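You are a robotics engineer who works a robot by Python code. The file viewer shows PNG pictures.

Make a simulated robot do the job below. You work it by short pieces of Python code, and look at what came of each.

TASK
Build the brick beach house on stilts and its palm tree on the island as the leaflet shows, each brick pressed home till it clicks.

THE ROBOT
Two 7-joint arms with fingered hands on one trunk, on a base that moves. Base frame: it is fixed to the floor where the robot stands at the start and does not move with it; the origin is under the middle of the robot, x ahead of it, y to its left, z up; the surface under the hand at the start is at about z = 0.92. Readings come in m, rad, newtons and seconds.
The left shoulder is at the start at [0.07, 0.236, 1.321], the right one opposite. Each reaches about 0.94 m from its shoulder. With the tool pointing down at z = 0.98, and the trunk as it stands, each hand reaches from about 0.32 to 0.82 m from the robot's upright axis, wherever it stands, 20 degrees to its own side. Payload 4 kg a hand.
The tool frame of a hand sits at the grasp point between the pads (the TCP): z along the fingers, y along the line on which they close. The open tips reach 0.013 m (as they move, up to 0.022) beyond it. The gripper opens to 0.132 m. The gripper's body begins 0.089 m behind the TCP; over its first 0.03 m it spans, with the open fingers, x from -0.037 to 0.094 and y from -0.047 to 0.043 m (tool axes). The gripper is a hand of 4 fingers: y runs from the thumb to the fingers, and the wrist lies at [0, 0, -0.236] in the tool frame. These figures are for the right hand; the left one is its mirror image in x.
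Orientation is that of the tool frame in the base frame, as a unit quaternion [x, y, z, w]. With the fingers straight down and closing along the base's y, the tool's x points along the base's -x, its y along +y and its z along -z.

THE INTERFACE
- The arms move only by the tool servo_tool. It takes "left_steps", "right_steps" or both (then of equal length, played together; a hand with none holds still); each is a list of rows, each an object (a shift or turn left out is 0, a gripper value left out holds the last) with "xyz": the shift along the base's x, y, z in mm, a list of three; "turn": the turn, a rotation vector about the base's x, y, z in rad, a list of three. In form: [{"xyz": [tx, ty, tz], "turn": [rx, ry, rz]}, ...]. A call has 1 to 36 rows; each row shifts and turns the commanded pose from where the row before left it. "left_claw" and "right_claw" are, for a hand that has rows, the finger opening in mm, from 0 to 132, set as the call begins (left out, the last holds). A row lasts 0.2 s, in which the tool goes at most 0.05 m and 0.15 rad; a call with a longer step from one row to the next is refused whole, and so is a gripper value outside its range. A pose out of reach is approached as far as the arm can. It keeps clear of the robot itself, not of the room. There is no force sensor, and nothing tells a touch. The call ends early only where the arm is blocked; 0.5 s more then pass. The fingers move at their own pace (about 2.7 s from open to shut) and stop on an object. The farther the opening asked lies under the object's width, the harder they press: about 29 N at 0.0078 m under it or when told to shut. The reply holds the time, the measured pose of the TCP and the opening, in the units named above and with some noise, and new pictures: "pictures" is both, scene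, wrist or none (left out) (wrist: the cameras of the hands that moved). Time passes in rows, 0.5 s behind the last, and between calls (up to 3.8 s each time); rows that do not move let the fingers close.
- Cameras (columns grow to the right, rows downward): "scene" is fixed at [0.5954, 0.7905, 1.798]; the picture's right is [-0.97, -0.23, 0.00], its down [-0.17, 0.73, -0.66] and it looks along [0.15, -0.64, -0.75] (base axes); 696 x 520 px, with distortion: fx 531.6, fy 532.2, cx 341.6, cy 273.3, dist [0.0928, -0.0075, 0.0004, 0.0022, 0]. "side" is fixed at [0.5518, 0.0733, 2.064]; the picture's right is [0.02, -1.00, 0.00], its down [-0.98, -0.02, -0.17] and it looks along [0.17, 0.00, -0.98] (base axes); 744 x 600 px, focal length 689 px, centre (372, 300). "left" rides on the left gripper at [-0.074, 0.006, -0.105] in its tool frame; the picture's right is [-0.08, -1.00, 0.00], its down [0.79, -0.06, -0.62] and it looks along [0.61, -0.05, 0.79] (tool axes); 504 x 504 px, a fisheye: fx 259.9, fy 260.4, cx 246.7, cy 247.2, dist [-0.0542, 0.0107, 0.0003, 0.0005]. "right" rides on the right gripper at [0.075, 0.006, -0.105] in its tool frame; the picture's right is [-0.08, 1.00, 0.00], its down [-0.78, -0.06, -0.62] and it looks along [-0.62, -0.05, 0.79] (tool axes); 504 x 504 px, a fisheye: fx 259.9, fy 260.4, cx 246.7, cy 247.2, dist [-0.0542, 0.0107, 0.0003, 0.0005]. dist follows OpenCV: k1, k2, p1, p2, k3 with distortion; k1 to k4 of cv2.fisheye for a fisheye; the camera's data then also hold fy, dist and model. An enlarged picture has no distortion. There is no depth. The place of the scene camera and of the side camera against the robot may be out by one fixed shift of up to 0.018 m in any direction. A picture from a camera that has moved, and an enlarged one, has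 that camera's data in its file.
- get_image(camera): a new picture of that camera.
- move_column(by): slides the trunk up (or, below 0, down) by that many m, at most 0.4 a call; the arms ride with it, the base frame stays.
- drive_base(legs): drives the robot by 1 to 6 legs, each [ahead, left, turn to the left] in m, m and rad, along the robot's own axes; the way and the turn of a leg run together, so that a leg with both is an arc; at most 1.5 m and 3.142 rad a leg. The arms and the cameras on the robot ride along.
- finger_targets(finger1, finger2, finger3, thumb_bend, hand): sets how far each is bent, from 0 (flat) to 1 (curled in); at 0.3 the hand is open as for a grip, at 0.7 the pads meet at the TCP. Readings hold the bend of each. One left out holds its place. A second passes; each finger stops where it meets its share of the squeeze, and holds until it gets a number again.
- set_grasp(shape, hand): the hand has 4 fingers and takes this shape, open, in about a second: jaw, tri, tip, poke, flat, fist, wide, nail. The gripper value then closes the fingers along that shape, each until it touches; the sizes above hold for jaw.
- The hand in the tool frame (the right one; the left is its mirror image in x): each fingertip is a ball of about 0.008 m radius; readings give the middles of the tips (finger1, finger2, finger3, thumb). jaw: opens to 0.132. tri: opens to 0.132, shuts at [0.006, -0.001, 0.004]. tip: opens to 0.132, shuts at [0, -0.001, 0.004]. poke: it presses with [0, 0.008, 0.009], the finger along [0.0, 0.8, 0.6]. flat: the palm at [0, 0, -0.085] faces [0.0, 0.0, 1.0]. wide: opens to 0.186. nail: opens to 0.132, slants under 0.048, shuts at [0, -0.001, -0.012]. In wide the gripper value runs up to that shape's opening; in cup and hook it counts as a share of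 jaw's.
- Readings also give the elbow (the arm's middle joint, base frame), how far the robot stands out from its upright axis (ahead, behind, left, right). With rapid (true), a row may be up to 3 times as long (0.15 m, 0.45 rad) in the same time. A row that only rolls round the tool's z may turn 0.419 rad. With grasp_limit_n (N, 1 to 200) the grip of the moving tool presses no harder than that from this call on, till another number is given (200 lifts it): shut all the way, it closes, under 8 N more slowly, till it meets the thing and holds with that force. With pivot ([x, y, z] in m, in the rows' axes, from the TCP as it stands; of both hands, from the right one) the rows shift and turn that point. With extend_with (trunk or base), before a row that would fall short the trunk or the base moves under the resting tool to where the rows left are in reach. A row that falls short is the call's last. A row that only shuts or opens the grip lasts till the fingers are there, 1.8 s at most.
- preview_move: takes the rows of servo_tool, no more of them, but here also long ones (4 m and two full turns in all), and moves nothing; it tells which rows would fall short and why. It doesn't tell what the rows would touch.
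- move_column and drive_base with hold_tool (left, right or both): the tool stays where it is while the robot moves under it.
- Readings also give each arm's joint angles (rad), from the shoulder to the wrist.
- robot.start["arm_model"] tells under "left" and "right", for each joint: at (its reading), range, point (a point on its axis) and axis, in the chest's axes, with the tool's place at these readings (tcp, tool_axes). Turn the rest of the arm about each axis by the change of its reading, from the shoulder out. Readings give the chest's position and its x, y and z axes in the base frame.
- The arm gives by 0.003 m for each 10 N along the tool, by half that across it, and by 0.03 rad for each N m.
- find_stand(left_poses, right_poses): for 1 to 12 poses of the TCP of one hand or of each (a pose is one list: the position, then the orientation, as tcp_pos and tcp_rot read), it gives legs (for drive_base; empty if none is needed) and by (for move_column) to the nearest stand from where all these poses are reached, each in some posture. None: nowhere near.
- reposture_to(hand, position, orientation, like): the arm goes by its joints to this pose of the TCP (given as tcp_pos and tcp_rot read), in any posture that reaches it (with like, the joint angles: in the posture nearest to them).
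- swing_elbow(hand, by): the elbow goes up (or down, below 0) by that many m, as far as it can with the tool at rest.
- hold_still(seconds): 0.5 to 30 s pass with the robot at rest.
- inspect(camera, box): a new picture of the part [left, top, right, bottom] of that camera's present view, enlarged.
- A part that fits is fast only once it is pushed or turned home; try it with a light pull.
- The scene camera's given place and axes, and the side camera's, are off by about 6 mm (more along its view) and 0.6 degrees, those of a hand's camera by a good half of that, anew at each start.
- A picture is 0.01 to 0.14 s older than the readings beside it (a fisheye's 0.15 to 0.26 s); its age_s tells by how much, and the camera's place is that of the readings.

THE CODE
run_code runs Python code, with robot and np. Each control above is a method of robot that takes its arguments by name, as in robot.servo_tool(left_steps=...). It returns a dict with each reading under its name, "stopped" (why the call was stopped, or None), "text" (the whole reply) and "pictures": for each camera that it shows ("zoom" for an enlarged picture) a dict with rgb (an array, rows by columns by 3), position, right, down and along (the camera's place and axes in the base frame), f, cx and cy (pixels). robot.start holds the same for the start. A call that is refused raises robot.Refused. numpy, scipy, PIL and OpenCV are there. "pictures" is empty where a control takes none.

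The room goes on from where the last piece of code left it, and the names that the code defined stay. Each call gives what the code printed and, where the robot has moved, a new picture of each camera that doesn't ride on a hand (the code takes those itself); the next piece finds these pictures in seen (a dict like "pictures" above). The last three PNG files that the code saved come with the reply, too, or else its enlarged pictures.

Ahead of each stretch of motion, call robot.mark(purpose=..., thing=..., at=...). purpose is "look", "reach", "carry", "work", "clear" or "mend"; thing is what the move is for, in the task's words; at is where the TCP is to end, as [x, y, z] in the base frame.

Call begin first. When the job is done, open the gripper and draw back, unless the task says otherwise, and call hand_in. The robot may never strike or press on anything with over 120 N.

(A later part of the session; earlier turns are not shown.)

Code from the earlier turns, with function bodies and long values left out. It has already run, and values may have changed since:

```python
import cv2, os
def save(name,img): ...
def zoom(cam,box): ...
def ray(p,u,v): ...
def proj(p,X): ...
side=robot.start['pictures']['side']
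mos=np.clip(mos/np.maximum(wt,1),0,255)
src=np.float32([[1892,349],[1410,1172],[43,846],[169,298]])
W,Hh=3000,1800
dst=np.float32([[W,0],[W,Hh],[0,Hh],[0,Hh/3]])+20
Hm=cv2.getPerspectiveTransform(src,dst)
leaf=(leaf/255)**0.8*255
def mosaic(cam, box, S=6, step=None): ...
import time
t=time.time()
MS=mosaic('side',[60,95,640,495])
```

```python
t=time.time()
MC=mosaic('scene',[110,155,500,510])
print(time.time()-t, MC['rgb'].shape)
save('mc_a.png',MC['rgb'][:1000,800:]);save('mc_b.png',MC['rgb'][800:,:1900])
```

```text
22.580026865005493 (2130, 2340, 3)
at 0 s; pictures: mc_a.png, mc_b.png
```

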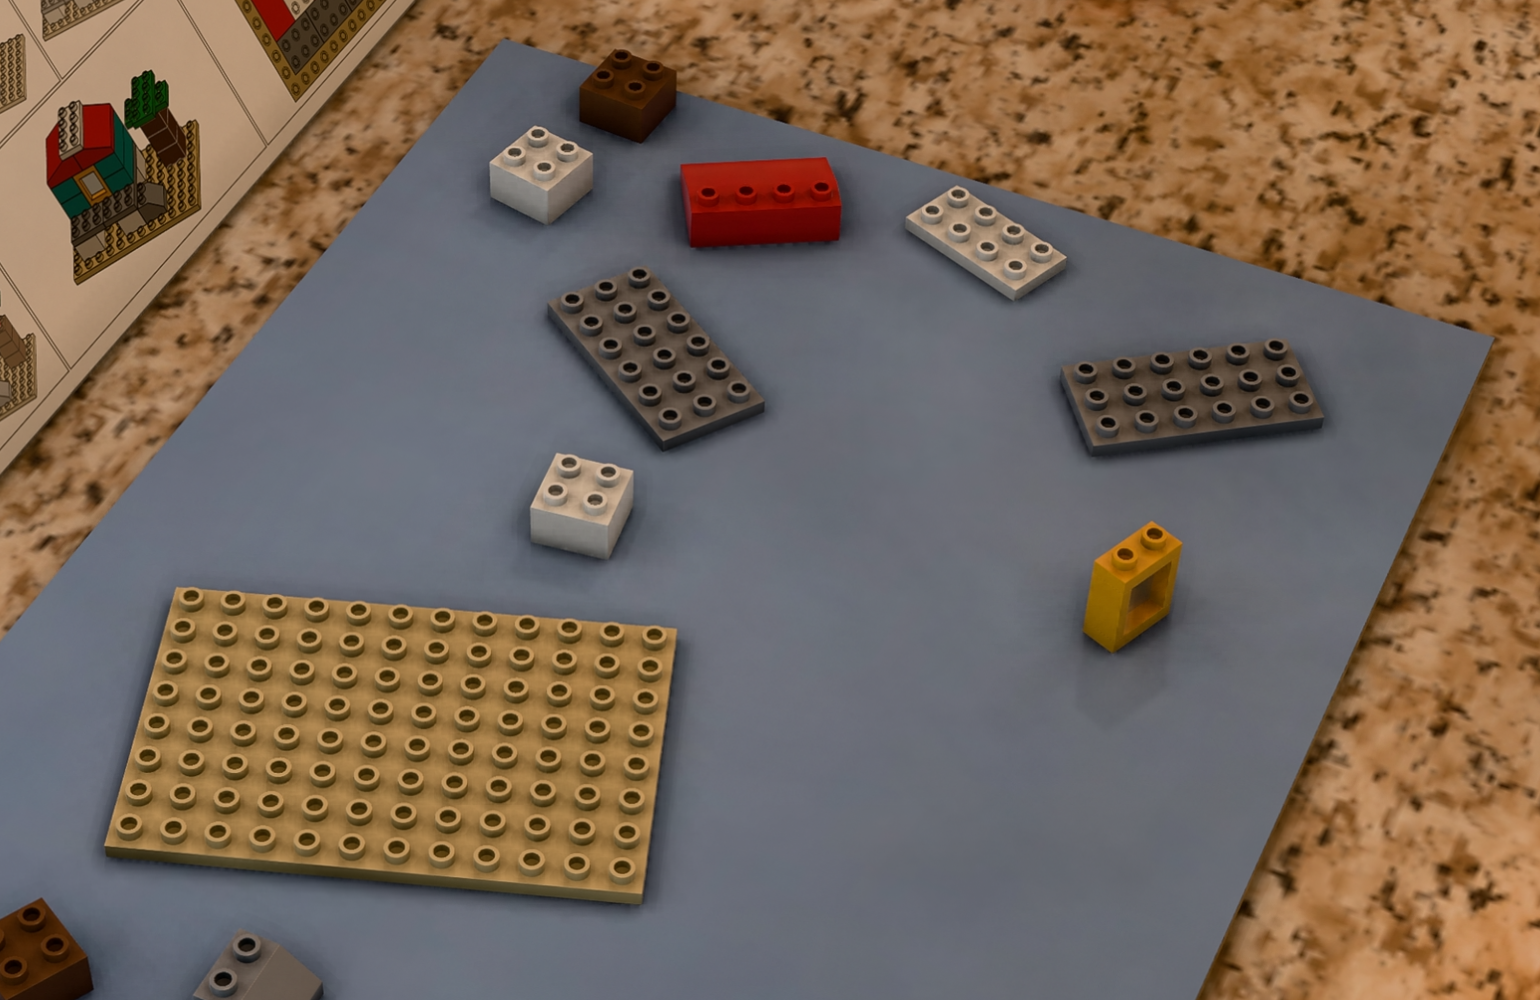

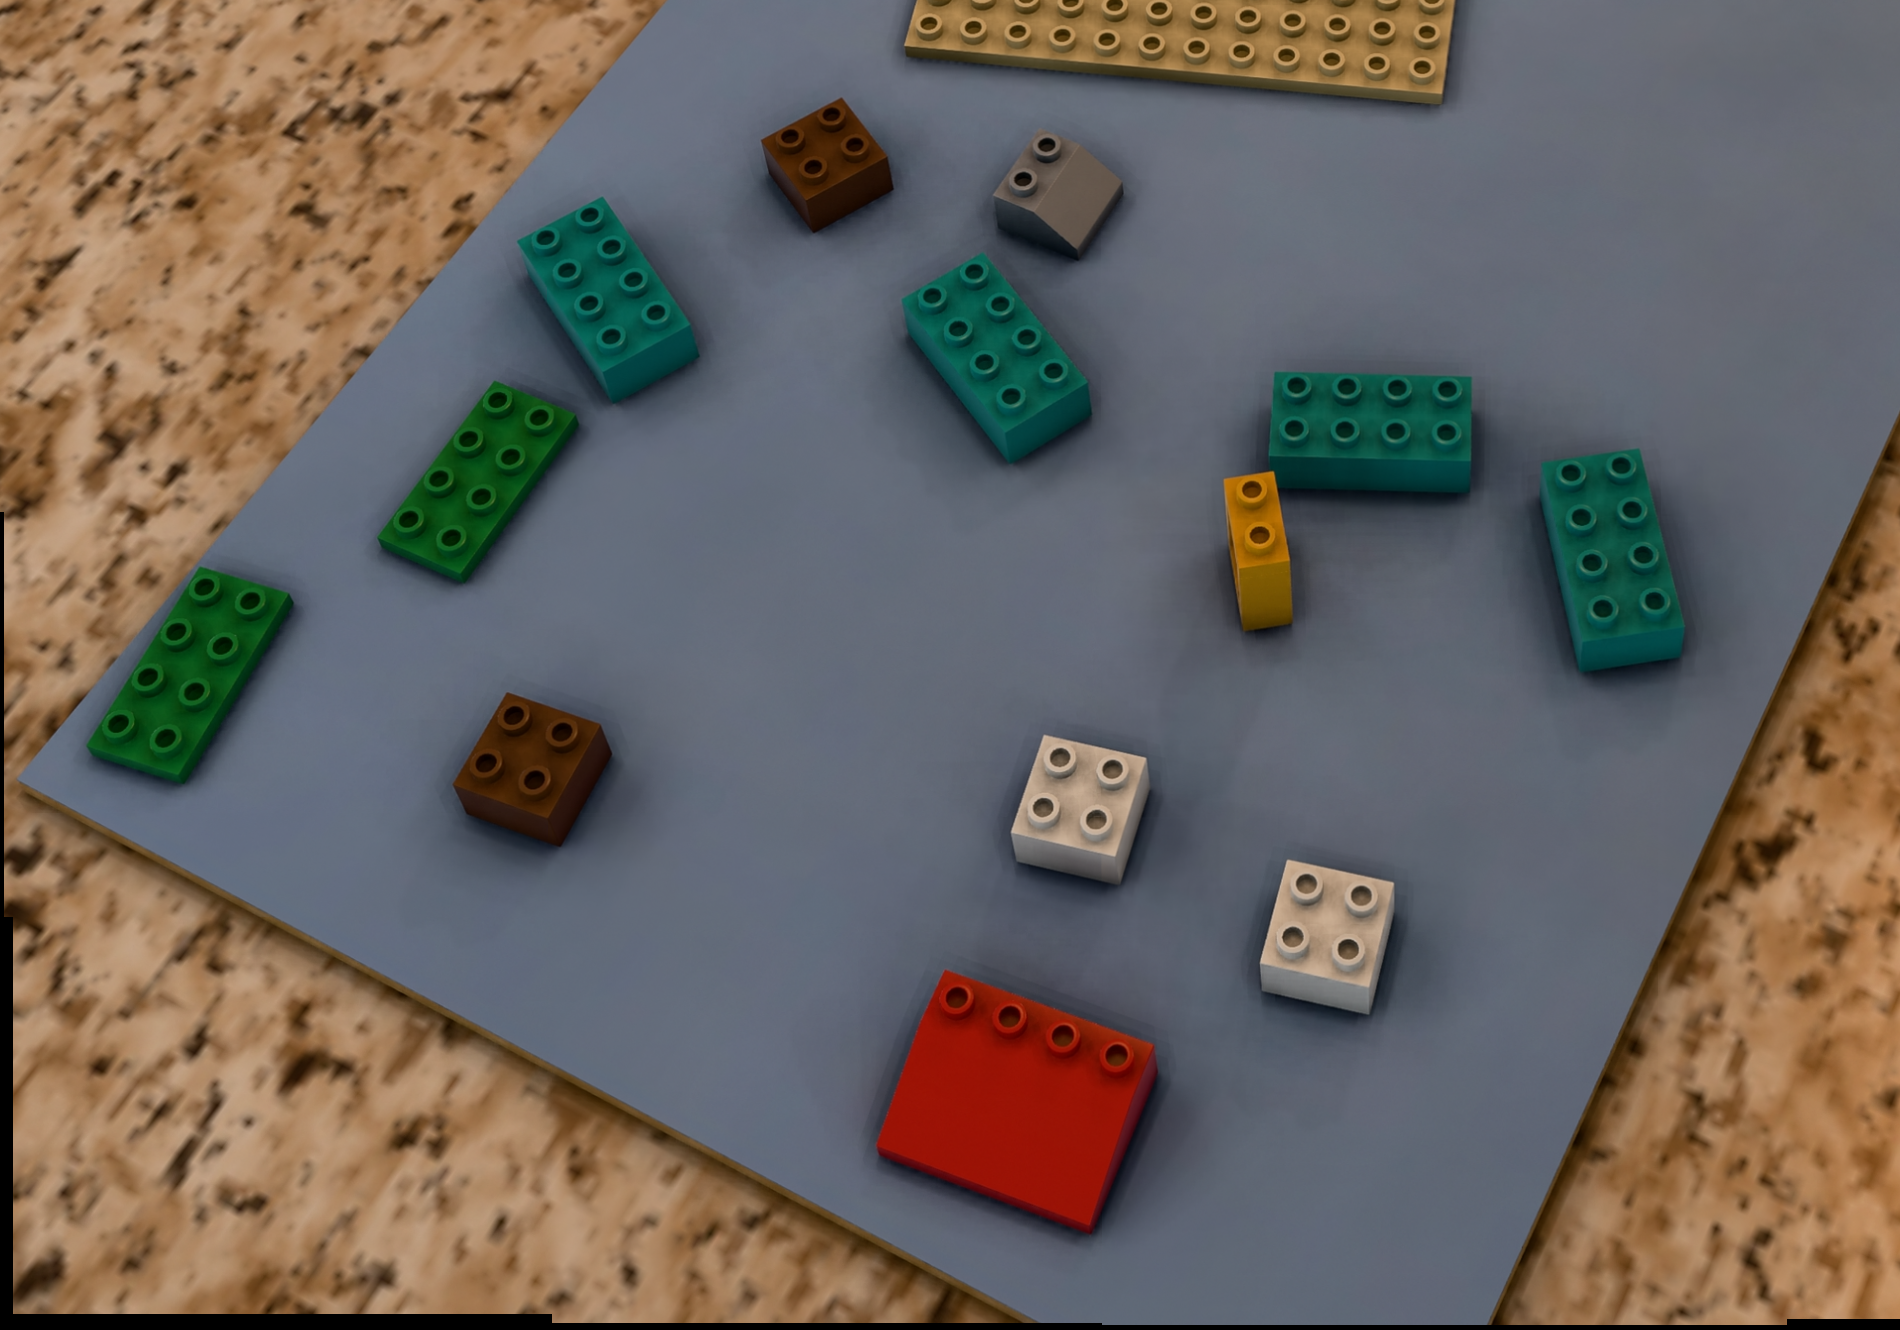

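```python
save('w.png',np.hstack([cv2.resize(robot.start['pictures'][k]['rgb'],None,fx=2,fy=2,interpolation=cv2.INTER_CUBIC) for k in ['left','right']]))
import inspect as _i
print([a for a in dir(robot) if not a.startswith('_')])
```

```text
['Refused', 'start']
at 0 s; pictures: none, as the robot has not moved
```

```python
ims=[robot.get_image(camera=k)['pictures'][k]['rgb'] for k in ['left','right']]
save('w1.png',np.hstack([cv2.resize(i,None,fx=1.8,fy=1.8,interpolation=cv2.INTER_CUBIC) for i in ims]))
print(os.listdir('.'))
```

```text
['l1.png', 'now.json', '.link', 'mos.png', 'mc_a.png', 'l2.png', '.new', 'l3.png', 'ms_r.png', '.mark', 'w.png', '.shown', 'ms_l.png', 'printed.txt', 'l4.png', 'pics', 'l5.png', 'mc_b.png', 'w1.png']
at 0 s; pictures: w1.png
```

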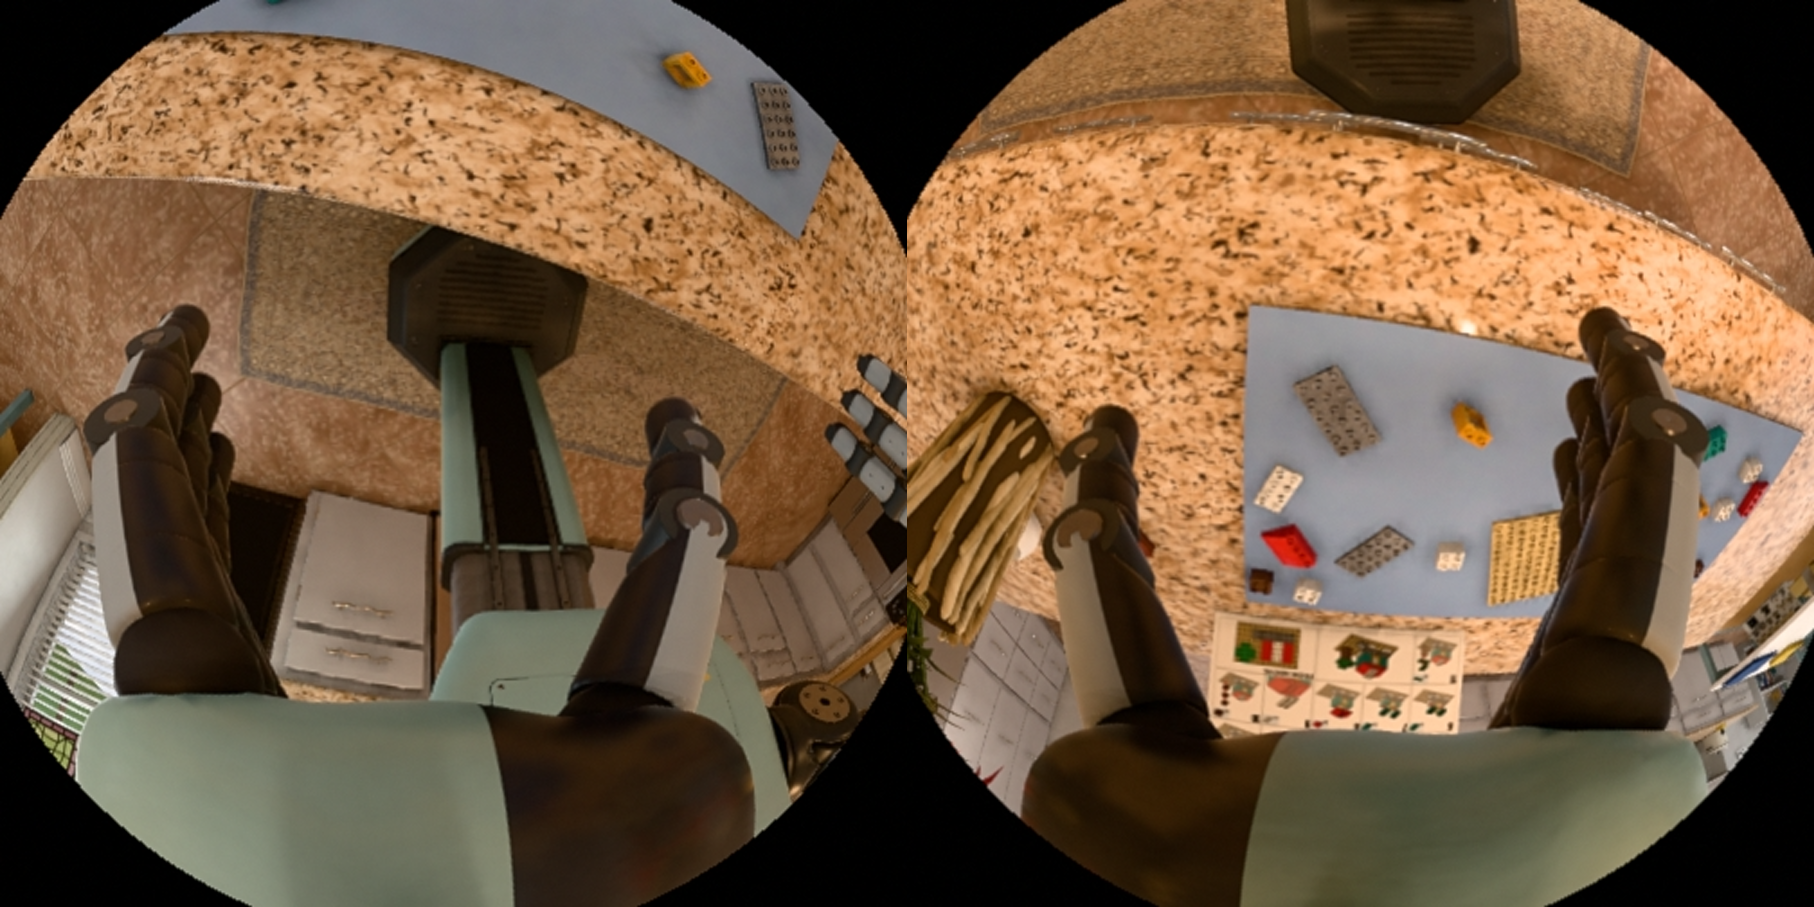

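```python
from scipy.optimize import least_squares
from scipy.ndimage import map_coordinates, gaussian_filter
from scipy.spatial.transform import Rotation as Rot
np.set_printoptions(precision=4,suppress=True,linewidth=160)
def hit(p,u,v,z):
    d=ray(p,u,v);return p['position']+d*(z-p['position'][2])/d[2]
def tri(obs):
    A=np.zeros((3,3));b=np.zeros(3)
    for p,u,v in obs:
        d=ray(p,u,v);M=np.eye(3)-np.outer(d,d);A+=M;b+=M@p['position']
    X=np.linalg.solve(A,b)
    return X,[np.linalg.norm(np.cross(X-p['position'],ray(p,u,v))) for p,u,v in obs]
cs=[(121,156),(514,121),(174,766),(578,729)]
cc=[(128,824),(191,597),(622,867),(654,635)]
Xs=[]
for a,b in zip(cs,cc):
    X,e=tri([(MS,a[0]+1550,a[1]+500),(MC,b[0]+800,b[1])]);print(X,e);Xs.append(X)
print(np.linalg.norm(Xs[0]-Xs[1])/7,np.linalg.norm(Xs[0]-Xs[2])/11)
a=cv2.resize(MS['rgb'][980:1180,2260:2460],None,fx=4,fy=4,interpolation=cv2.INTER_CUBIC)
b=cv2.resize(MC['rgb'][1500:1700,980:1180],None,fx=4,fy=4,interpolation=cv2.INTER_CUBIC)
save('a.png',np.hstack([a,b]))
```

```text
[0.9157 0.1367 0.9292] [np.float64(0.002811204602127733), np.float64(0.0028112046021276627)]
[0.9289 0.0244 0.9262] [np.float64(0.0029514318448708074), np.float64(0.0029514318448706878)]
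[0.7407 0.1176 0.9303] [np.float64(0.0013029459766739804), np.float64(0.001302945976673861)]
[0.7536 0.0051 0.9267] [np.float64(0.0012769080090142828), np.float64(0.0012769080090142603)]
0.016156205557602495 0.016010422701391
at 0 s; pictures: a.png
```

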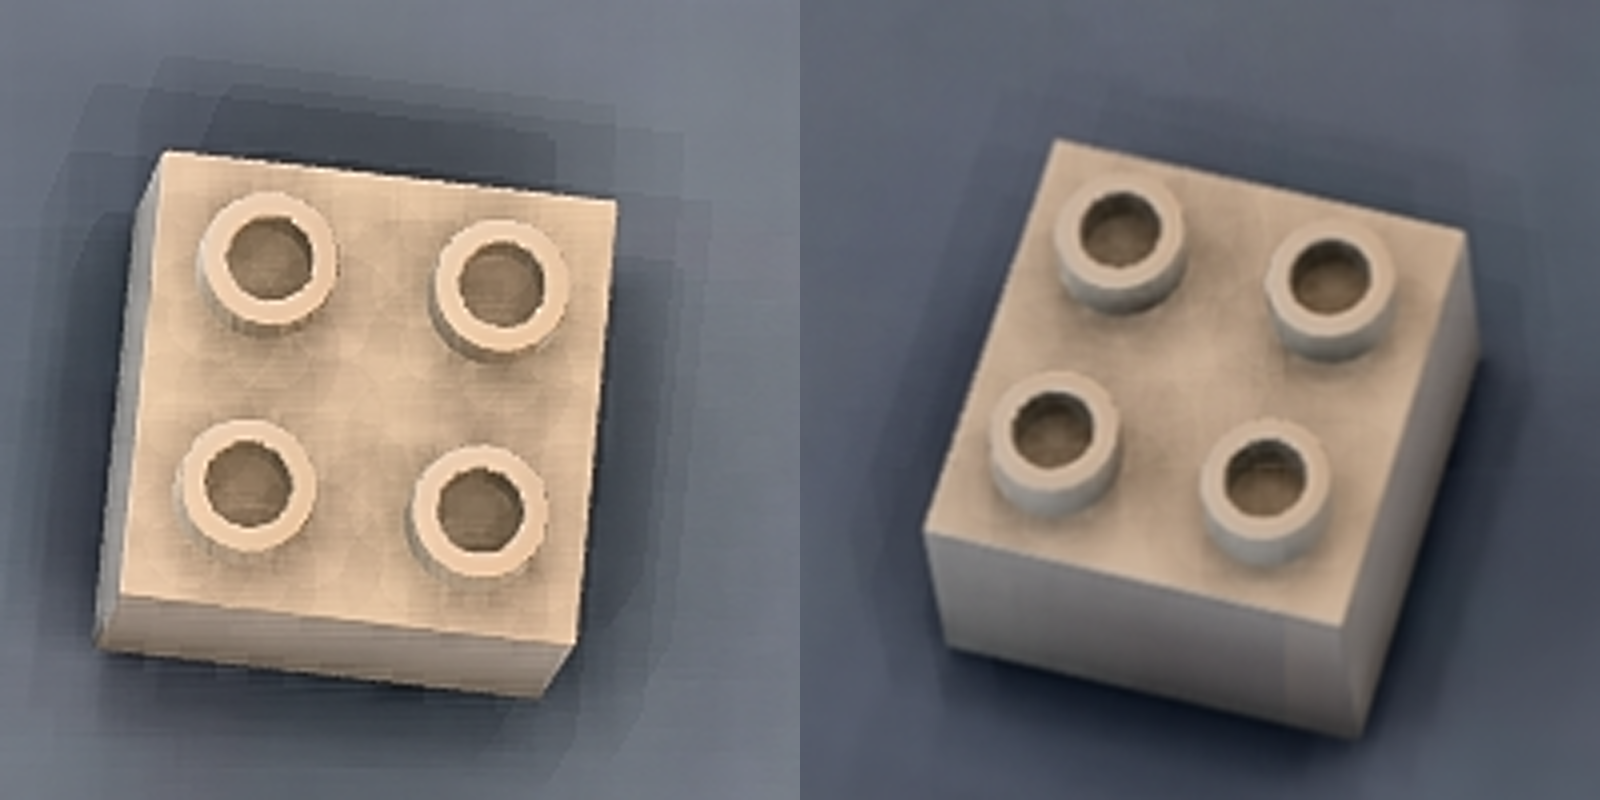

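```python
PITCH=0.016
def gray(p):
    if 'g' not in p:
        p['g']=gaussian_filter(np.log(p['rgb'].astype(np.float32).sum(2)+30),0.7)
    return p['g']
def samp(p,X):
    uv=proj(p,X);return map_coordinates(gray(p),[uv[...,1]-.5,uv[...,0]-.5],order=1,mode='nearest')
ANG=np.linspace(0,2*np.pi,36,endpoint=False)
def fit_stud(p,X,R=np.eye(3),search=0.003,rin=0.003):
    X=np.array(X,float);ex,ey=R[:,0],R[:,1]
    D=np.cos(ANG)[:,None]*ex+np.sin(ANG)[:,None]*ey
    if search>0:
        g=np.arange(-search,search+1e-9,0.0003)
        O=g[:,None,None]*ex+g[None,:,None]*ey+X
        sc=np.clip(samp(p,O[:,:,None]+D*(rin+0.0006))-samp(p,O[:,:,None]+D*(rin-0.0006)),-.3,.3).mean(-1)
        i,j=np.unravel_index(sc.argmax(),sc.shape);X=O[i,j]
    rr=np.arange(rin-0.001,rin+0.00101,0.00005)
    for it in range(3):
        v=samp(p,X+D[:,None]*rr[None,:,None])
        gr=np.gradient(gaussian_filter(v,(0,2),mode='nearest'),axis=1)
        w=np.maximum(gr-0.5*gr.max(1,keepdims=True),0)
        re=(w*rr).sum(1)/np.maximum(w.sum(1),1e-9);ok=w.sum(1)>1e-4
        A=np.c_[np.cos(ANG),np.sin(ANG),np.ones(36)]
        wt=ok*1.0
        if ok.sum()<10: return None
        for k in range(5):
            s=np.linalg.lstsq(A*wt[:,None],re*wt,rcond=None)[0]
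            e=A@s-re;wt=ok/np.sqrt(1+(e/0.0001)**2)
        X=X+s[0]*ex+s[1]*ey
    con=np.median(samp(p,X+D*(rin+0.0006))-samp(p,X+D*(rin-0.0006)))
    return dict(X=X,uv=proj(p,X),r=s[2],e=np.median(np.abs(e)),con=con,inl=(np.abs(e)<0.0002).mean())
# part types: nx (long, local x), ny, height class, studs
def grid(nx,ny): return np.array([[(i-(nx-1)/2),(j-(ny-1)/2)] for i in range(nx) for j in range(ny)])
TY={'base':dict(n=(12,8),h='p',st=grid(12,8)),'b22':dict(n=(2,2),h='b',st=grid(2,2)),'b24':dict(n=(4,2),h='b',st=grid(4,2)),
'p24':dict(n=(4,2),h='p',st=grid(4,2)),'p36':dict(n=(6,3),h='p',st=grid(6,3)),'win':dict(n=(2,1),h='w',st=grid(2,1)),
's22':dict(n=(2,2),h='b',st=grid(2,1)+[0,0.5]),'s34':dict(n=(4,3),h='b',st=grid(4,1)+[0,1.0])}
HH={'p':0.0064,'b':0.0192,'w':0.0384};SH=0.0045;Z0=0.918
o=np.array([1550,500])
# two studs along local +x, and their local coords
init={'G1':('p24',(610,140),(774,154),(-1.5,.5)),'G2':('p24',(888,324),(1050,357),(-1.5,.5)),
'T1':('b24',(1118,449),(1236,331),(-1.5,.5)),'B1':('b22',(592,510),(648,517),(-.5,.5)),'B2':('b22',(1431,551),(1473,587),(-.5,.5)),
'T2':('b24',(1119,905),(1238,779),(-1.5,.5)),'S':('s22',(1421,833),(1477,847),(-.5,.5)),'R1':('s34',(418,1046),(383,1217),(-1.5,1)),
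'W1':('b22',(632,1075),(690,1077),(-.5,.5)),'W2':('b22',(532,1361),(591,1362),(-.5,.5)),'Y1':('win',(933,1219),(989,1197),(-.5,0)),
'T3':('b24',(1158,1398),(1133,1226),(-1.5,.5)),'T4':('b24',(961,1613),(1130,1548),(-1.5,.5)),
'base':('base',o+(174,766),o+(121,156),(-5.5,3.5)),'W3':('b22',o+(777,544),o+(834,551),(-.5,.5)),'D1':('p36',o+(1003,670),o+(1213,484),(-2.5,1)),
'W4':('b22',o+(1480,332),o+(1533,356),(-.5,.5)),'B3':('b22',o+(1701,423),o+(1757,441),(-.5,.5)),'R2':('s34',o+(1518,800),o+(1461,634),(-1.5,1)),
'WP':('p24',o+(1453,1117),o+(1550,976),(-1.5,.5)),'D2':('p36',o+(1259,1574),o+(1138,1293),(-2.5,1)),'Y2':('win',o+(766,1337),o+(817,1374),(-.5,0))}
def Rz(a): return np.array([[np.cos(a),-np.sin(a),0],[np.sin(a),np.cos(a),0],[0,0,1]])
PART={}
for k,(ty,a,b,l) in init.items():
    z=Z0+HH[TY[ty]['h']]+SH
    A=hit(MS,*a,z);B=hit(MS,*b,z);yaw=np.arctan2(*(B-A)[1::-1])
    c=A-Rz(yaw)@np.array([l[0],l[1],0])*PITCH
    PART[k]=dict(ty=ty,x=c[0],y=c[1],yaw=yaw)
def studs(P,z0=None,pitch=None,hh=None):
    pitch=pitch or PITCH;hh=hh or HH;z0=Z0 if z0 is None else z0
    st=TY[P['ty']]['st']
    return np.c_[st*pitch,np.zeros(len(st))]@Rz(P['yaw']).T+[P['x'],P['y'],z0+hh[TY[P['ty']]['h']]+SH]
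OBS=[]
for k,P in PART.items():
    for i,X in enumerate(studs(P)):
        s=fit_stud(MS,X);OBS.append(('side',k,i,s['uv']))
    print(k,round(s['r']*1e3,2),round(s['e']*1e3,3),round(s['con'],2),end=' | ')
# scene camera: first a PnP from hand-picked studs
pts=[('base',(128+800,824)),('G1',(118,723+800)),('T4',(1602,609+800)),('D2',(1300+800,401)),('B3',(620+800,55))]
X3=[studs(PART['base'])[95],studs(PART['G1'])[1],studs(PART['T4'])[1],studs(PART['D2'])[2],studs(PART['B3'])[3]]
for X,(k,uv) in zip(X3,pts): print(k,proj(MC,X),uv)
```

```text
G1 2.98 0.036 0.98 | G2 3.0 0.032 0.98 | T1 2.98 0.024 0.86 | B1 2.98 0.029 0.93 | B2 2.98 0.027 0.82 | T2 2.99 0.024 0.83 | S 2.99 0.03 1.11 | R1 2.97 0.036 0.74 | W1 3.0 0.028 0.78 | W2 3.0 0.031 0.84 | Y1 3.0 0.022 0.67 | T3 3.02 0.026 0.81 | T4 2.98 0.044 0.83 | base 3.02 0.025 0.82 | W3 3.0 0.028 0.63 | D1 2.99 0.015 1.11 | W4 3.01 0.042 0.71 | B3 2.99 0.022 0.78 | R2 2.99 0.029 0.68 | WP 2.99 0.027 0.69 | D2 2.98 0.022 1.14 | Y2 3.0 0.032 0.67 | base [916.363  821.1635] (928, 824)
G1 [  80.1202 1534.5312] (118, 1523)
T4 [1593.484  1424.3564] (1602, 1409)
D2 [2108.3525  391.625 ] (2100, 401)
B3 [1418.7366   40.7388] (1420, 55)
at 0 s; pictures: none, as the robot has not moved
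```

```python
def corr(p,d):
    # d: 3 shift (m), 3 rotvec (base axes)
    q=dict(p);R=Rot.from_rotvec(d[3:6]).as_matrix()
    q['position']=p['position']+d[:3]
    for k in ['right','down','along']: q[k]=R@p[k]
    return q
def ortho(p):
    M=np.array([p['right'],p['down'],p['along']]);U,_,Vt=np.linalg.svd(M);M=U@Vt
    p['right'],p['down'],p['along']=M;return p
ortho(MS);ortho(MC);gray(MS);gray(MC)
s=least_squares(lambda d:np.r_[(proj(corr(MC,d),np.array(X3))-np.array([u for k,u in pts])).ravel(),d[:3]/0.01,d[3:]/0.01],np.zeros(6))
print(s.x,s.fun)
MC2=corr(MC,s.x)
OBS=[o_ for o_ in OBS if o_[0]=='side']
for k,P in PART.items():
    for i,X in enumerate(studs(P)):
        s_=fit_stud(MC2,X);OBS.append(('scene',k,i,s_['uv']))
    print(k,round(s_['r']*1e3,2),round(s_['e']*1e3,3),round(s_['con'],2),end=' | ')
keys=list(PART)
def unpack(v):
    cams={'side':corr(MS,v[0:6]),'scene':corr(MC,v[6:12])}
    z0,hb,hw,pitch=v[12:16]
    hh={'p':0.0064,'b':hb,'w':hw}
    parts={k:dict(ty=PART[k]['ty'],x=v[16+3*i],y=v[17+3*i],yaw=v[18+3*i]) for i,k in enumerate(keys)}
    return cams,z0,hh,pitch,parts
def res(v):
    cams,z0,hh,pitch,parts=unpack(v)
    pr={(c,k):proj(cams[c],studs(parts[k],z0,pitch,hh)) for c in cams for k in keys}
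    r=np.array([pr[(c,k)][i]-uv for c,k,i,uv in OBS]).ravel()/0.3
    return np.r_[r,v[0:3]/0.012,v[3:6]/0.007,(v[6:9]-v[0:3])/0.008,v[9:12]/0.007]
v0=np.r_[np.zeros(6),s.x,Z0,0.0192,0.0384,0.016,np.array([[PART[k]['x'],PART[k]['y'],PART[k]['yaw']] for k in keys]).ravel()]
sol=least_squares(res,v0,loss='soft_l1',x_scale='jac')
print();print(sol.x[:16]*1000,np.sqrt(np.mean(sol.fun**2))*.3,np.abs(sol.fun).max()*.3)
cams,z0,hh,pitch,parts=unpack(sol.x)
for k in keys: print(k,np.round([parts[k]['x'],parts[k]['y'],np.degrees(parts[k]['yaw'])],4))
```

```text
[ 0.0037  0.0177  0.0131 -0.0045  0.0009 -0.0047] [ 3.4043 -0.8491 -1.0734  0.0212 -0.8322  1.1845 -0.6869 -1.4227 -0.7077  0.8765  0.3666  1.7663  1.3079 -0.4461  0.0938 -0.4734]
G1 2.9 0.024 1.0 | G2 2.94 0.021 1.0 | T1 2.89 0.031 0.83 | B1 2.91 0.021 1.08 | B2 2.87 0.022 0.96 | T2 2.9 0.035 0.85 | S 2.8 0.018 1.49 | R1 2.97 0.017 0.88 | W1 2.92 0.021 0.93 | W2 2.92 0.02 0.84 | Y1 2.93 0.015 0.79 | T3 2.93 0.018 0.91 | T4 2.92 0.016 0.89 | base 2.91 0.017 1.06 | W3 2.83 0.032 0.69 | D1 2.74 0.036 1.15 | W4 2.82 0.034 0.69 | B3 3.07 0.103 0.63 | R2 2.77 0.044 0.57 | WP 2.77 0.026 0.64 | D2 2.76 0.038 1.19 | Y2 2.84 0.021 0.74 | 
[ -0.      -0.0001  -0.0001   0.3642  -0.8972   2.0865  -0.0357   2.6692  19.0059  -3.9877  -1.709   -2.206  941.9841  19.0789  38.1276  15.8136] 0.08914030604080793 0.8089388977085719
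G1 [  1.0508   0.4217 -94.5511]
G2 [   0.9937    0.34   -101.3071]
T1 [  0.9777   0.2703 -41.4721]
B1 [  0.9357   0.4306 -96.6217]
B2 [   0.926     0.2026 -131.1283]
T2 [  0.8471   0.2635 -40.4149]
S [   0.8462    0.1971 -102.8953]
R1 [  0.7691   0.4921 173.1611]
W1 [  0.7759   0.4072 -90.6592]
W2 [  0.6973   0.4284 -89.9759]
Y1 [  0.7455   0.319  -66.9856]
T3 [ 0.7229  0.2642 11.125 ]
T4 [  0.6413   0.2921 -67.7156]
base [0.8316 0.072  6.3281]
W3 [  0.7925  -0.0528 -95.5793]
D1 [  0.7848  -0.149  -47.7348]
W4 [   0.854    -0.2427 -114.68  ]
B3 [   0.8297   -0.3037 -107.3248]
R2 [ 0.7616 -0.2532 17.1087]
WP [  0.6644  -0.2487 -35.0321]
D2 [ 0.571  -0.1731 22.8679]
Y2 [   0.5822   -0.0472 -125.8837]
at 0 s; pictures: none, as the robot has not moved
```

```python
def res2(v):
    v=v.copy();v[15]=0.016;v[13]=0.0192;v[14]=0.0384
    return res(v)
sol=least_squares(res2,sol.x,loss='soft_l1',x_scale='jac');v=sol.x.copy();v[15]=0.016;v[13]=0.0192;v[14]=0.0384
print(v[:16]*1000,np.sqrt(np.mean(sol.fun**2))*.3)
cams,z0,hh,pitch,parts=unpack(v);V0=v.copy()
for k in keys: print(k,np.round([parts[k]['x'],parts[k]['y'],np.degrees(parts[k]['yaw'])],4),end='; ')
print()
sd=corr(side,v[:6])
for n,uv in dict(mat1=(154,107),mat2=(70,359),mat3=(571,489),mat4=(623,220),edge1=(0,449),edge2=(400,541),leafL=(422,143),leafR=(658,199),box=(690,288),match=(697,365)).items(): print(n,hit(sd,*uv,z0))
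def quat(yaw,pitch=0):
    return (Rot.from_euler('z',yaw)*Rot.from_euler('y',pitch)*Rot.from_quat([0,1,0,0])).as_quat()
def pose(x,y,z,yaw): return [x,y,z]+list(quat(np.radians(yaw)))
for nm,L,R in [('build',[pose(.9,.1,.95,6),pose(.9,.04,1.05,6),pose(.78,.04,.95,6)],[pose(.9,.1,.95,6),pose(.9,.04,1.05,6),pose(.78,.04,.95,6)]),
   ('all',[pose(.9,.04,1.05,6),pose(1.05,.42,.935,-4),pose(.64,.29,.94,20),pose(.77,.49,.94,-7)],[pose(.9,.1,1.05,6),pose(.83,-.3,.94,-17),pose(.57,-.17,.94,-60),pose(.58,-.05,.96,-30)])]:
    print(nm,robot.find_stand(left_poses=L,right_poses=R)['text'])
```

```text
[ -0.       0.      -0.       0.3153  -1.0137   2.1758   0.4945  11.1205  16.1101  -4.0135  -1.7582  -2.1122 928.9473  19.2     38.4     16.    ] 0.09043895563384668
G1 [  1.0568   0.4258 -94.545 ]; G2 [   0.999     0.3431 -101.3012]; T1 [  0.9828   0.2726 -41.4659]; B1 [  0.9403   0.4348 -96.6161]; B2 [   0.9305    0.2041 -131.1229]; T2 [  0.8507   0.2657 -40.4091]; S [   0.8498    0.1985 -102.8899]; R1 [  0.7717   0.497  173.1673]; W1 [  0.7787   0.4111 -90.6536]; W2 [  0.6991   0.4326 -89.9704]; Y1 [  0.7479   0.3218 -66.9794]; T3 [ 0.7251  0.2664 11.1303]; T4 [  0.6425   0.2946 -67.7102]; base [0.835  0.0719 6.333 ]; W3 [  0.7955  -0.0543 -95.5744]; D1 [  0.7876  -0.1516 -47.7299]; W4 [   0.8577   -0.2465 -114.676 ]; B3 [   0.8332   -0.3082 -107.3195]; R2 [ 0.7642 -0.2571 17.1117]; WP [  0.6659  -0.2525 -35.0282]; D2 [ 0.5714 -0.176  22.8721]; Y2 [   0.5827   -0.0487 -125.8836]; 
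mat1 [1.0924 0.4679 0.9289]
mat2 [0.6462 0.5734 0.9289]
mat3 [ 0.454  -0.2457  0.9289]
mat4 [ 0.9011 -0.3488  0.9289]
edge1 [0.4992 0.6723 0.9289]
edge2 [0.3695 0.0261 0.9289]
leafL [ 1.034  -0.0046  0.9289]
leafR [ 0.9397 -0.4106  0.9289]
box [ 0.7847 -0.4558  0.9289]
match [ 0.6556 -0.4593  0.9289]
build legs: None
by: None
all legs: None
by: None
at 0 s; pictures: scene, side
```

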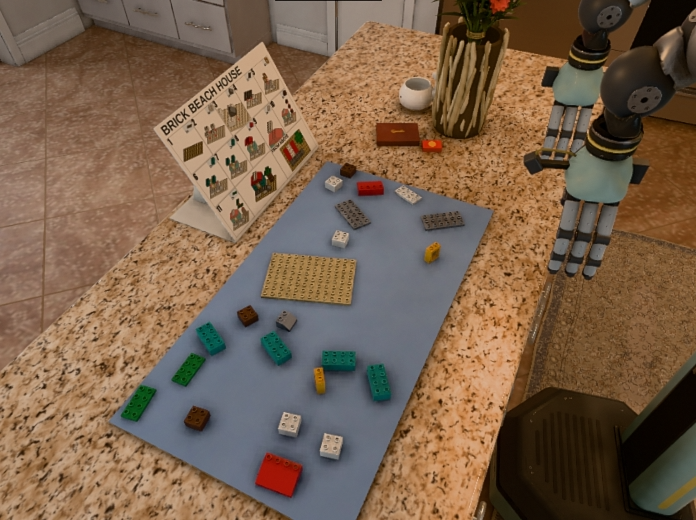

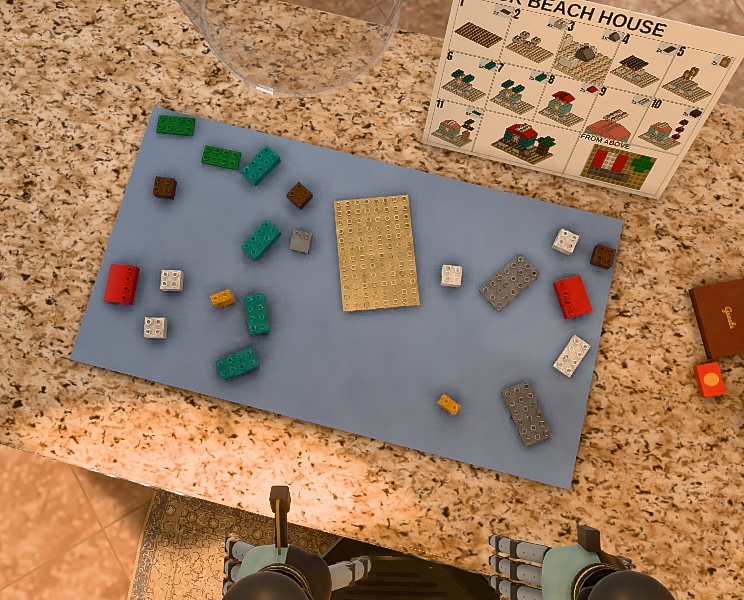

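```python
a=zoom('scene',[440,300,696,520]);b=zoom('left',[130,60,400,300]);c=zoom('right',[120,0,420,160])
for n,p in zip('abc',[a,b,c]): print({k:w for k,w in p.items() if k!='rgb'})
ZA,ZB,ZC=a,b,c
```

```text
{'position': array([0.5954, 0.7905, 1.798 ]), 'right': array([-0.9743, -0.2251,  0.    ]), 'down': array([-0.1693,  0.7328, -0.659 ]), 'along': array([ 0.1484, -0.6421, -0.7521]), 'f': 1276.7, 'cx': -166.4, 'cy': -61.4, 'age_s': 0.087}
{'position': array([0.457 , 0.1606, 1.35  ]), 'right': array([ 0.0781, -0.9969,  0.0013]), 'down': array([-0.7842, -0.0606,  0.6176]), 'along': array([-0.6156, -0.0493, -0.7865]), 'f': 322.5, 'cx': 205.7, 'cy': 394.7, 'age_s': 0.228}
{'position': array([ 0.3057, -0.1484,  1.3086]), 'right': array([0.0771, 0.997 , 0.0011]), 'down': array([ 0.7857, -0.0615,  0.6156]), 'along': array([ 0.6138, -0.0466, -0.7881]), 'f': 117.5, 'cx': 251.8, 'cy': 251.8, 'age_s': 0.18}
at 0 s; pictures: 068_zoom.png, 069_zoom.png, 070_zoom.png
```

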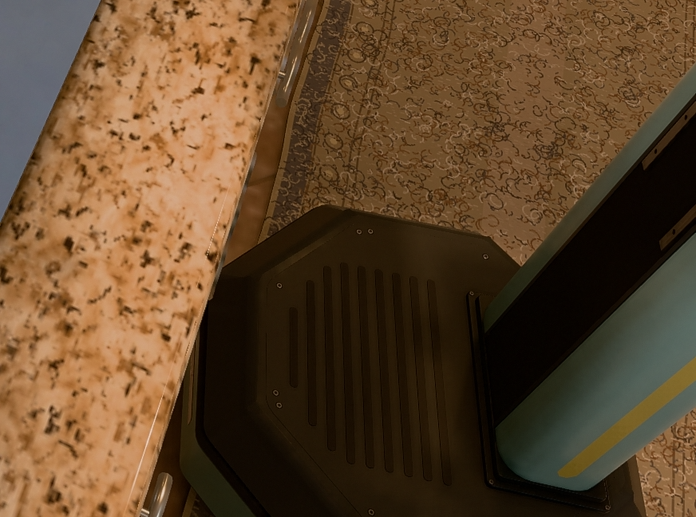

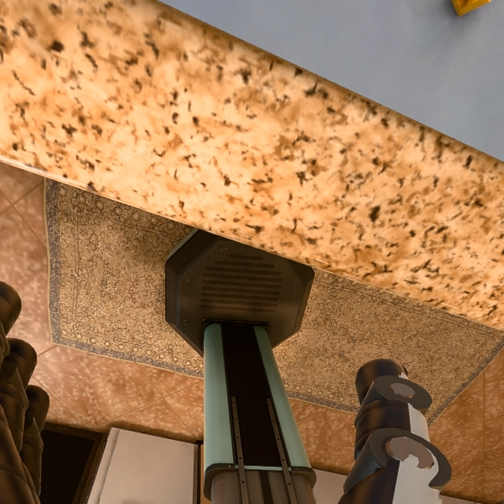

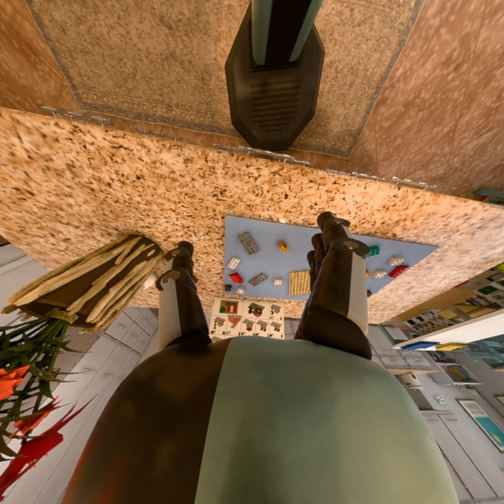

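```python
def topview(p,z,xr,yr,res_):
    xs=np.arange(xr[1],xr[0],-res_);ys=np.arange(yr[1],yr[0],-res_)
    Y,X=np.meshgrid(ys,xs)
    uv=proj(p,np.stack([X,Y,np.full_like(X,z)],-1)).astype(np.float32)
    return cv2.remap(p['rgb'],uv[...,0]-.5,uv[...,1]-.5,cv2.INTER_LINEAR)
c=zoom('right',[200,0,350,90]);b=zoom('left',[200,110,340,230])
print(c['f'],c['cx'],c['cy'])
ims=[]
for p in [corr(ZA,v[6:12]),b,c]:
    im=topview(p,0.2,(-.4,.5),(-.45,.45),0.0015)
    im=(255*(im/255.)**0.5).astype(np.uint8).copy()
    for g in np.arange(-.4,.51,.1):
        cv2.line(im,(0,int((.5-g)/.0015)),(600,int((.5-g)/.0015)),(0,255,255) if abs(g)>.01 else (255,0,0),1)
        cv2.line(im,(int((.45-g)/.0015),0),(int((.45-g)/.0015),600),(0,255,255) if abs(g)>.01 else (255,0,0),1)
    ims.append(im)
save('a.png',np.hstack(ims));save('b.png',np.hstack([(255*(c['rgb']/255.)**.6),(255*(b['rgb']/255.)**.6)]))
```

```text
494.5 146.3 854.5
at 0 s; pictures: a.png, b.png
```

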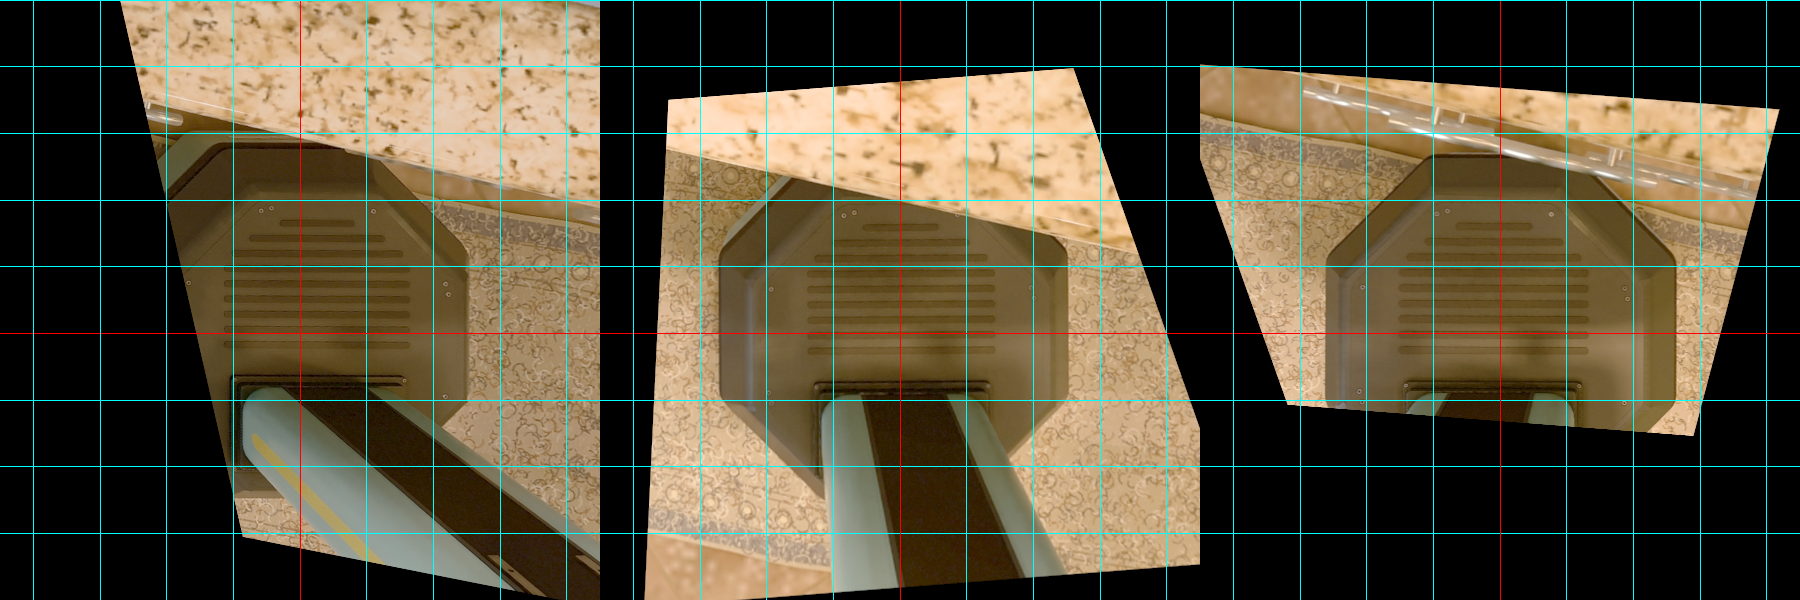

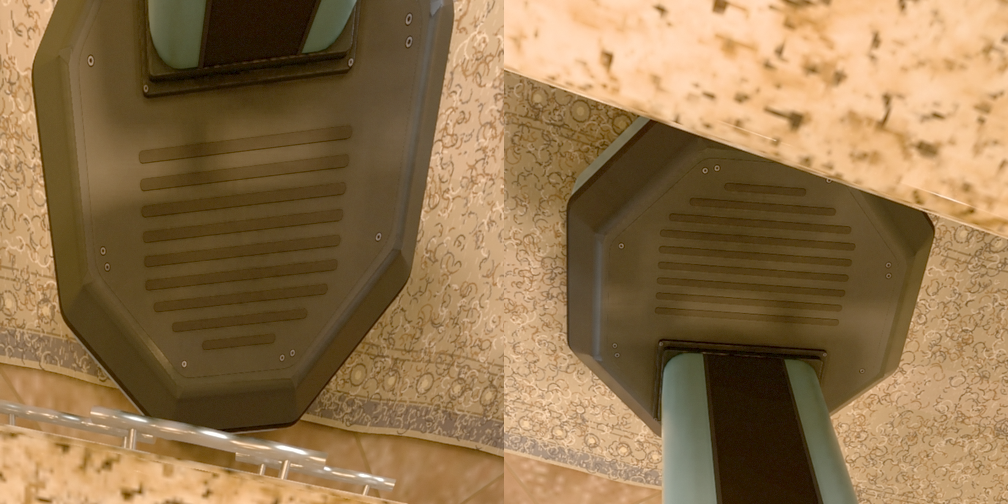

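```python
def pp(k,yaw,z=0.945): return pose(parts[k]['x'],parts[k]['y'],z,yaw)
for hand in ['left','right']:
  for yw in [0,180]:
    build=[pose(.9,.11,.95,6+yw),pose(.9,.05,1.06,6+yw),pose(.77,.03,.95,6+yw)]
    for nm,L in [('build',build),('most',build+[pp('W4',-25+yw),pp('W1',yw),pp('D2',-67+yw),pp('T1',48+yw),pp('R1',-7+yw)]),('G1',build[2:]+[pp('G1',-4+yw,.935)])]:
        print(hand,yw,nm,robot.find_stand(**{hand+'_poses':L})['text'].replace('\n',' '))
```

```text
left 0 build legs: [[0.075, 0.225, 0.0], [0.0, 0.0, -1.571]] by: 0.0
left 0 most legs: None by: None
left 0 G1 legs: None by: None
left 180 build legs: [[0.075, 0.225, 0.0], [0.0, 0.0, -1.571]] by: 0.0
left 180 most legs: None by: None
left 180 G1 legs: None by: None
right 0 build legs: [[0.075, 0.225, 0.0], [0.0, 0.0, 1.047]] by: 0.0
right 0 most legs: None by: None
right 0 G1 legs: None by: None
right 180 build legs: [[0.075, 0.225, 0.0], [0.0, 0.0, 1.047]] by: 0.0
right 180 most legs: None by: None
right 180 G1 legs: None by: None
at 0 s; pictures: scene, side
```

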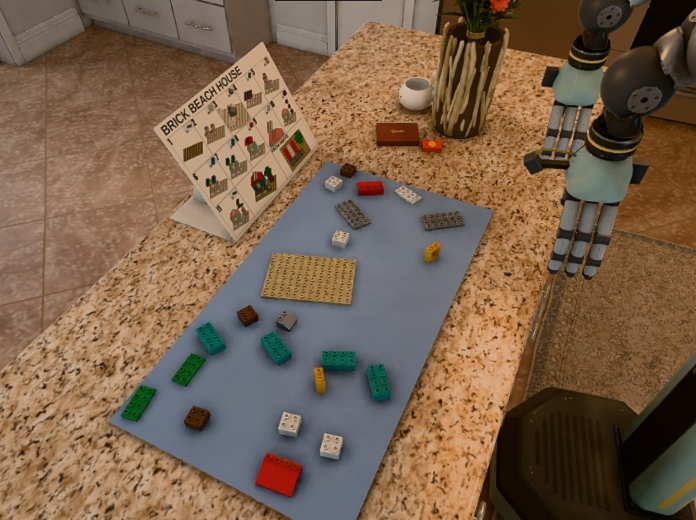

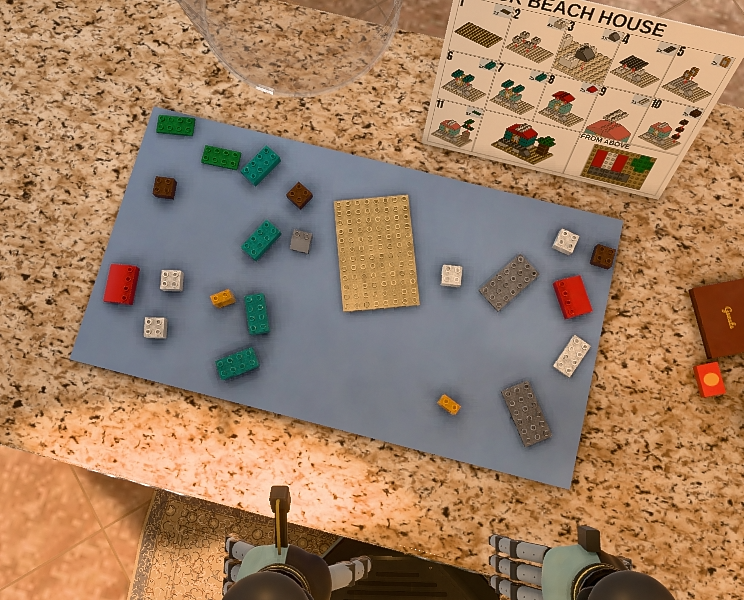

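```python
def fish_proj(p,X):
    X=np.asarray(X,float)-p['position']
    x=X@p['right'];y=X@p['down'];z=X@p['along']
    r=np.hypot(x,y);th=np.arctan2(r,z);k=p['dist']
    td=th*(1+k[0]*th**2+k[1]*th**4+k[2]*th**6+k[3]*th**8)
    return np.stack([p['cx']+p['f']*td*x/r,p['cy']+p['fy']*td*y/r],-1)
PR=robot.start['pictures']['right'];PL=robot.start['pictures']['left']
def draw(p,pts,img=None,col=(255,0,255),r=2):
    img=p['rgb'].copy() if img is None else img
    for u in proj(p,np.asarray(pts).reshape(-1,3)):
        if np.all(np.abs(u)<1e4): cv2.circle(img,(int((u[0]-.5)*16),int((u[1]-.5)*16)),r*16,col,-1,cv2.LINE_AA,4)
    return img
Z0=z0
ZS=[('right',zoom('right',[205,190,335,290])),('right',zoom('right',[185,250,285,350])),('right',zoom('right',[280,260,380,360])),('left',zoom('left',[360,10,460,100]))]
allst=np.vstack([studs(parts[k]) for k in keys])
save('a.png',np.hstack([draw(p,allst) for c,p in ZS]))
print([p['f'] for c,p in ZS])
```

```text
[954.0, 1199.9, 1011.8, 316.0]
at 0 s; pictures: none, as the robot has not moved
```

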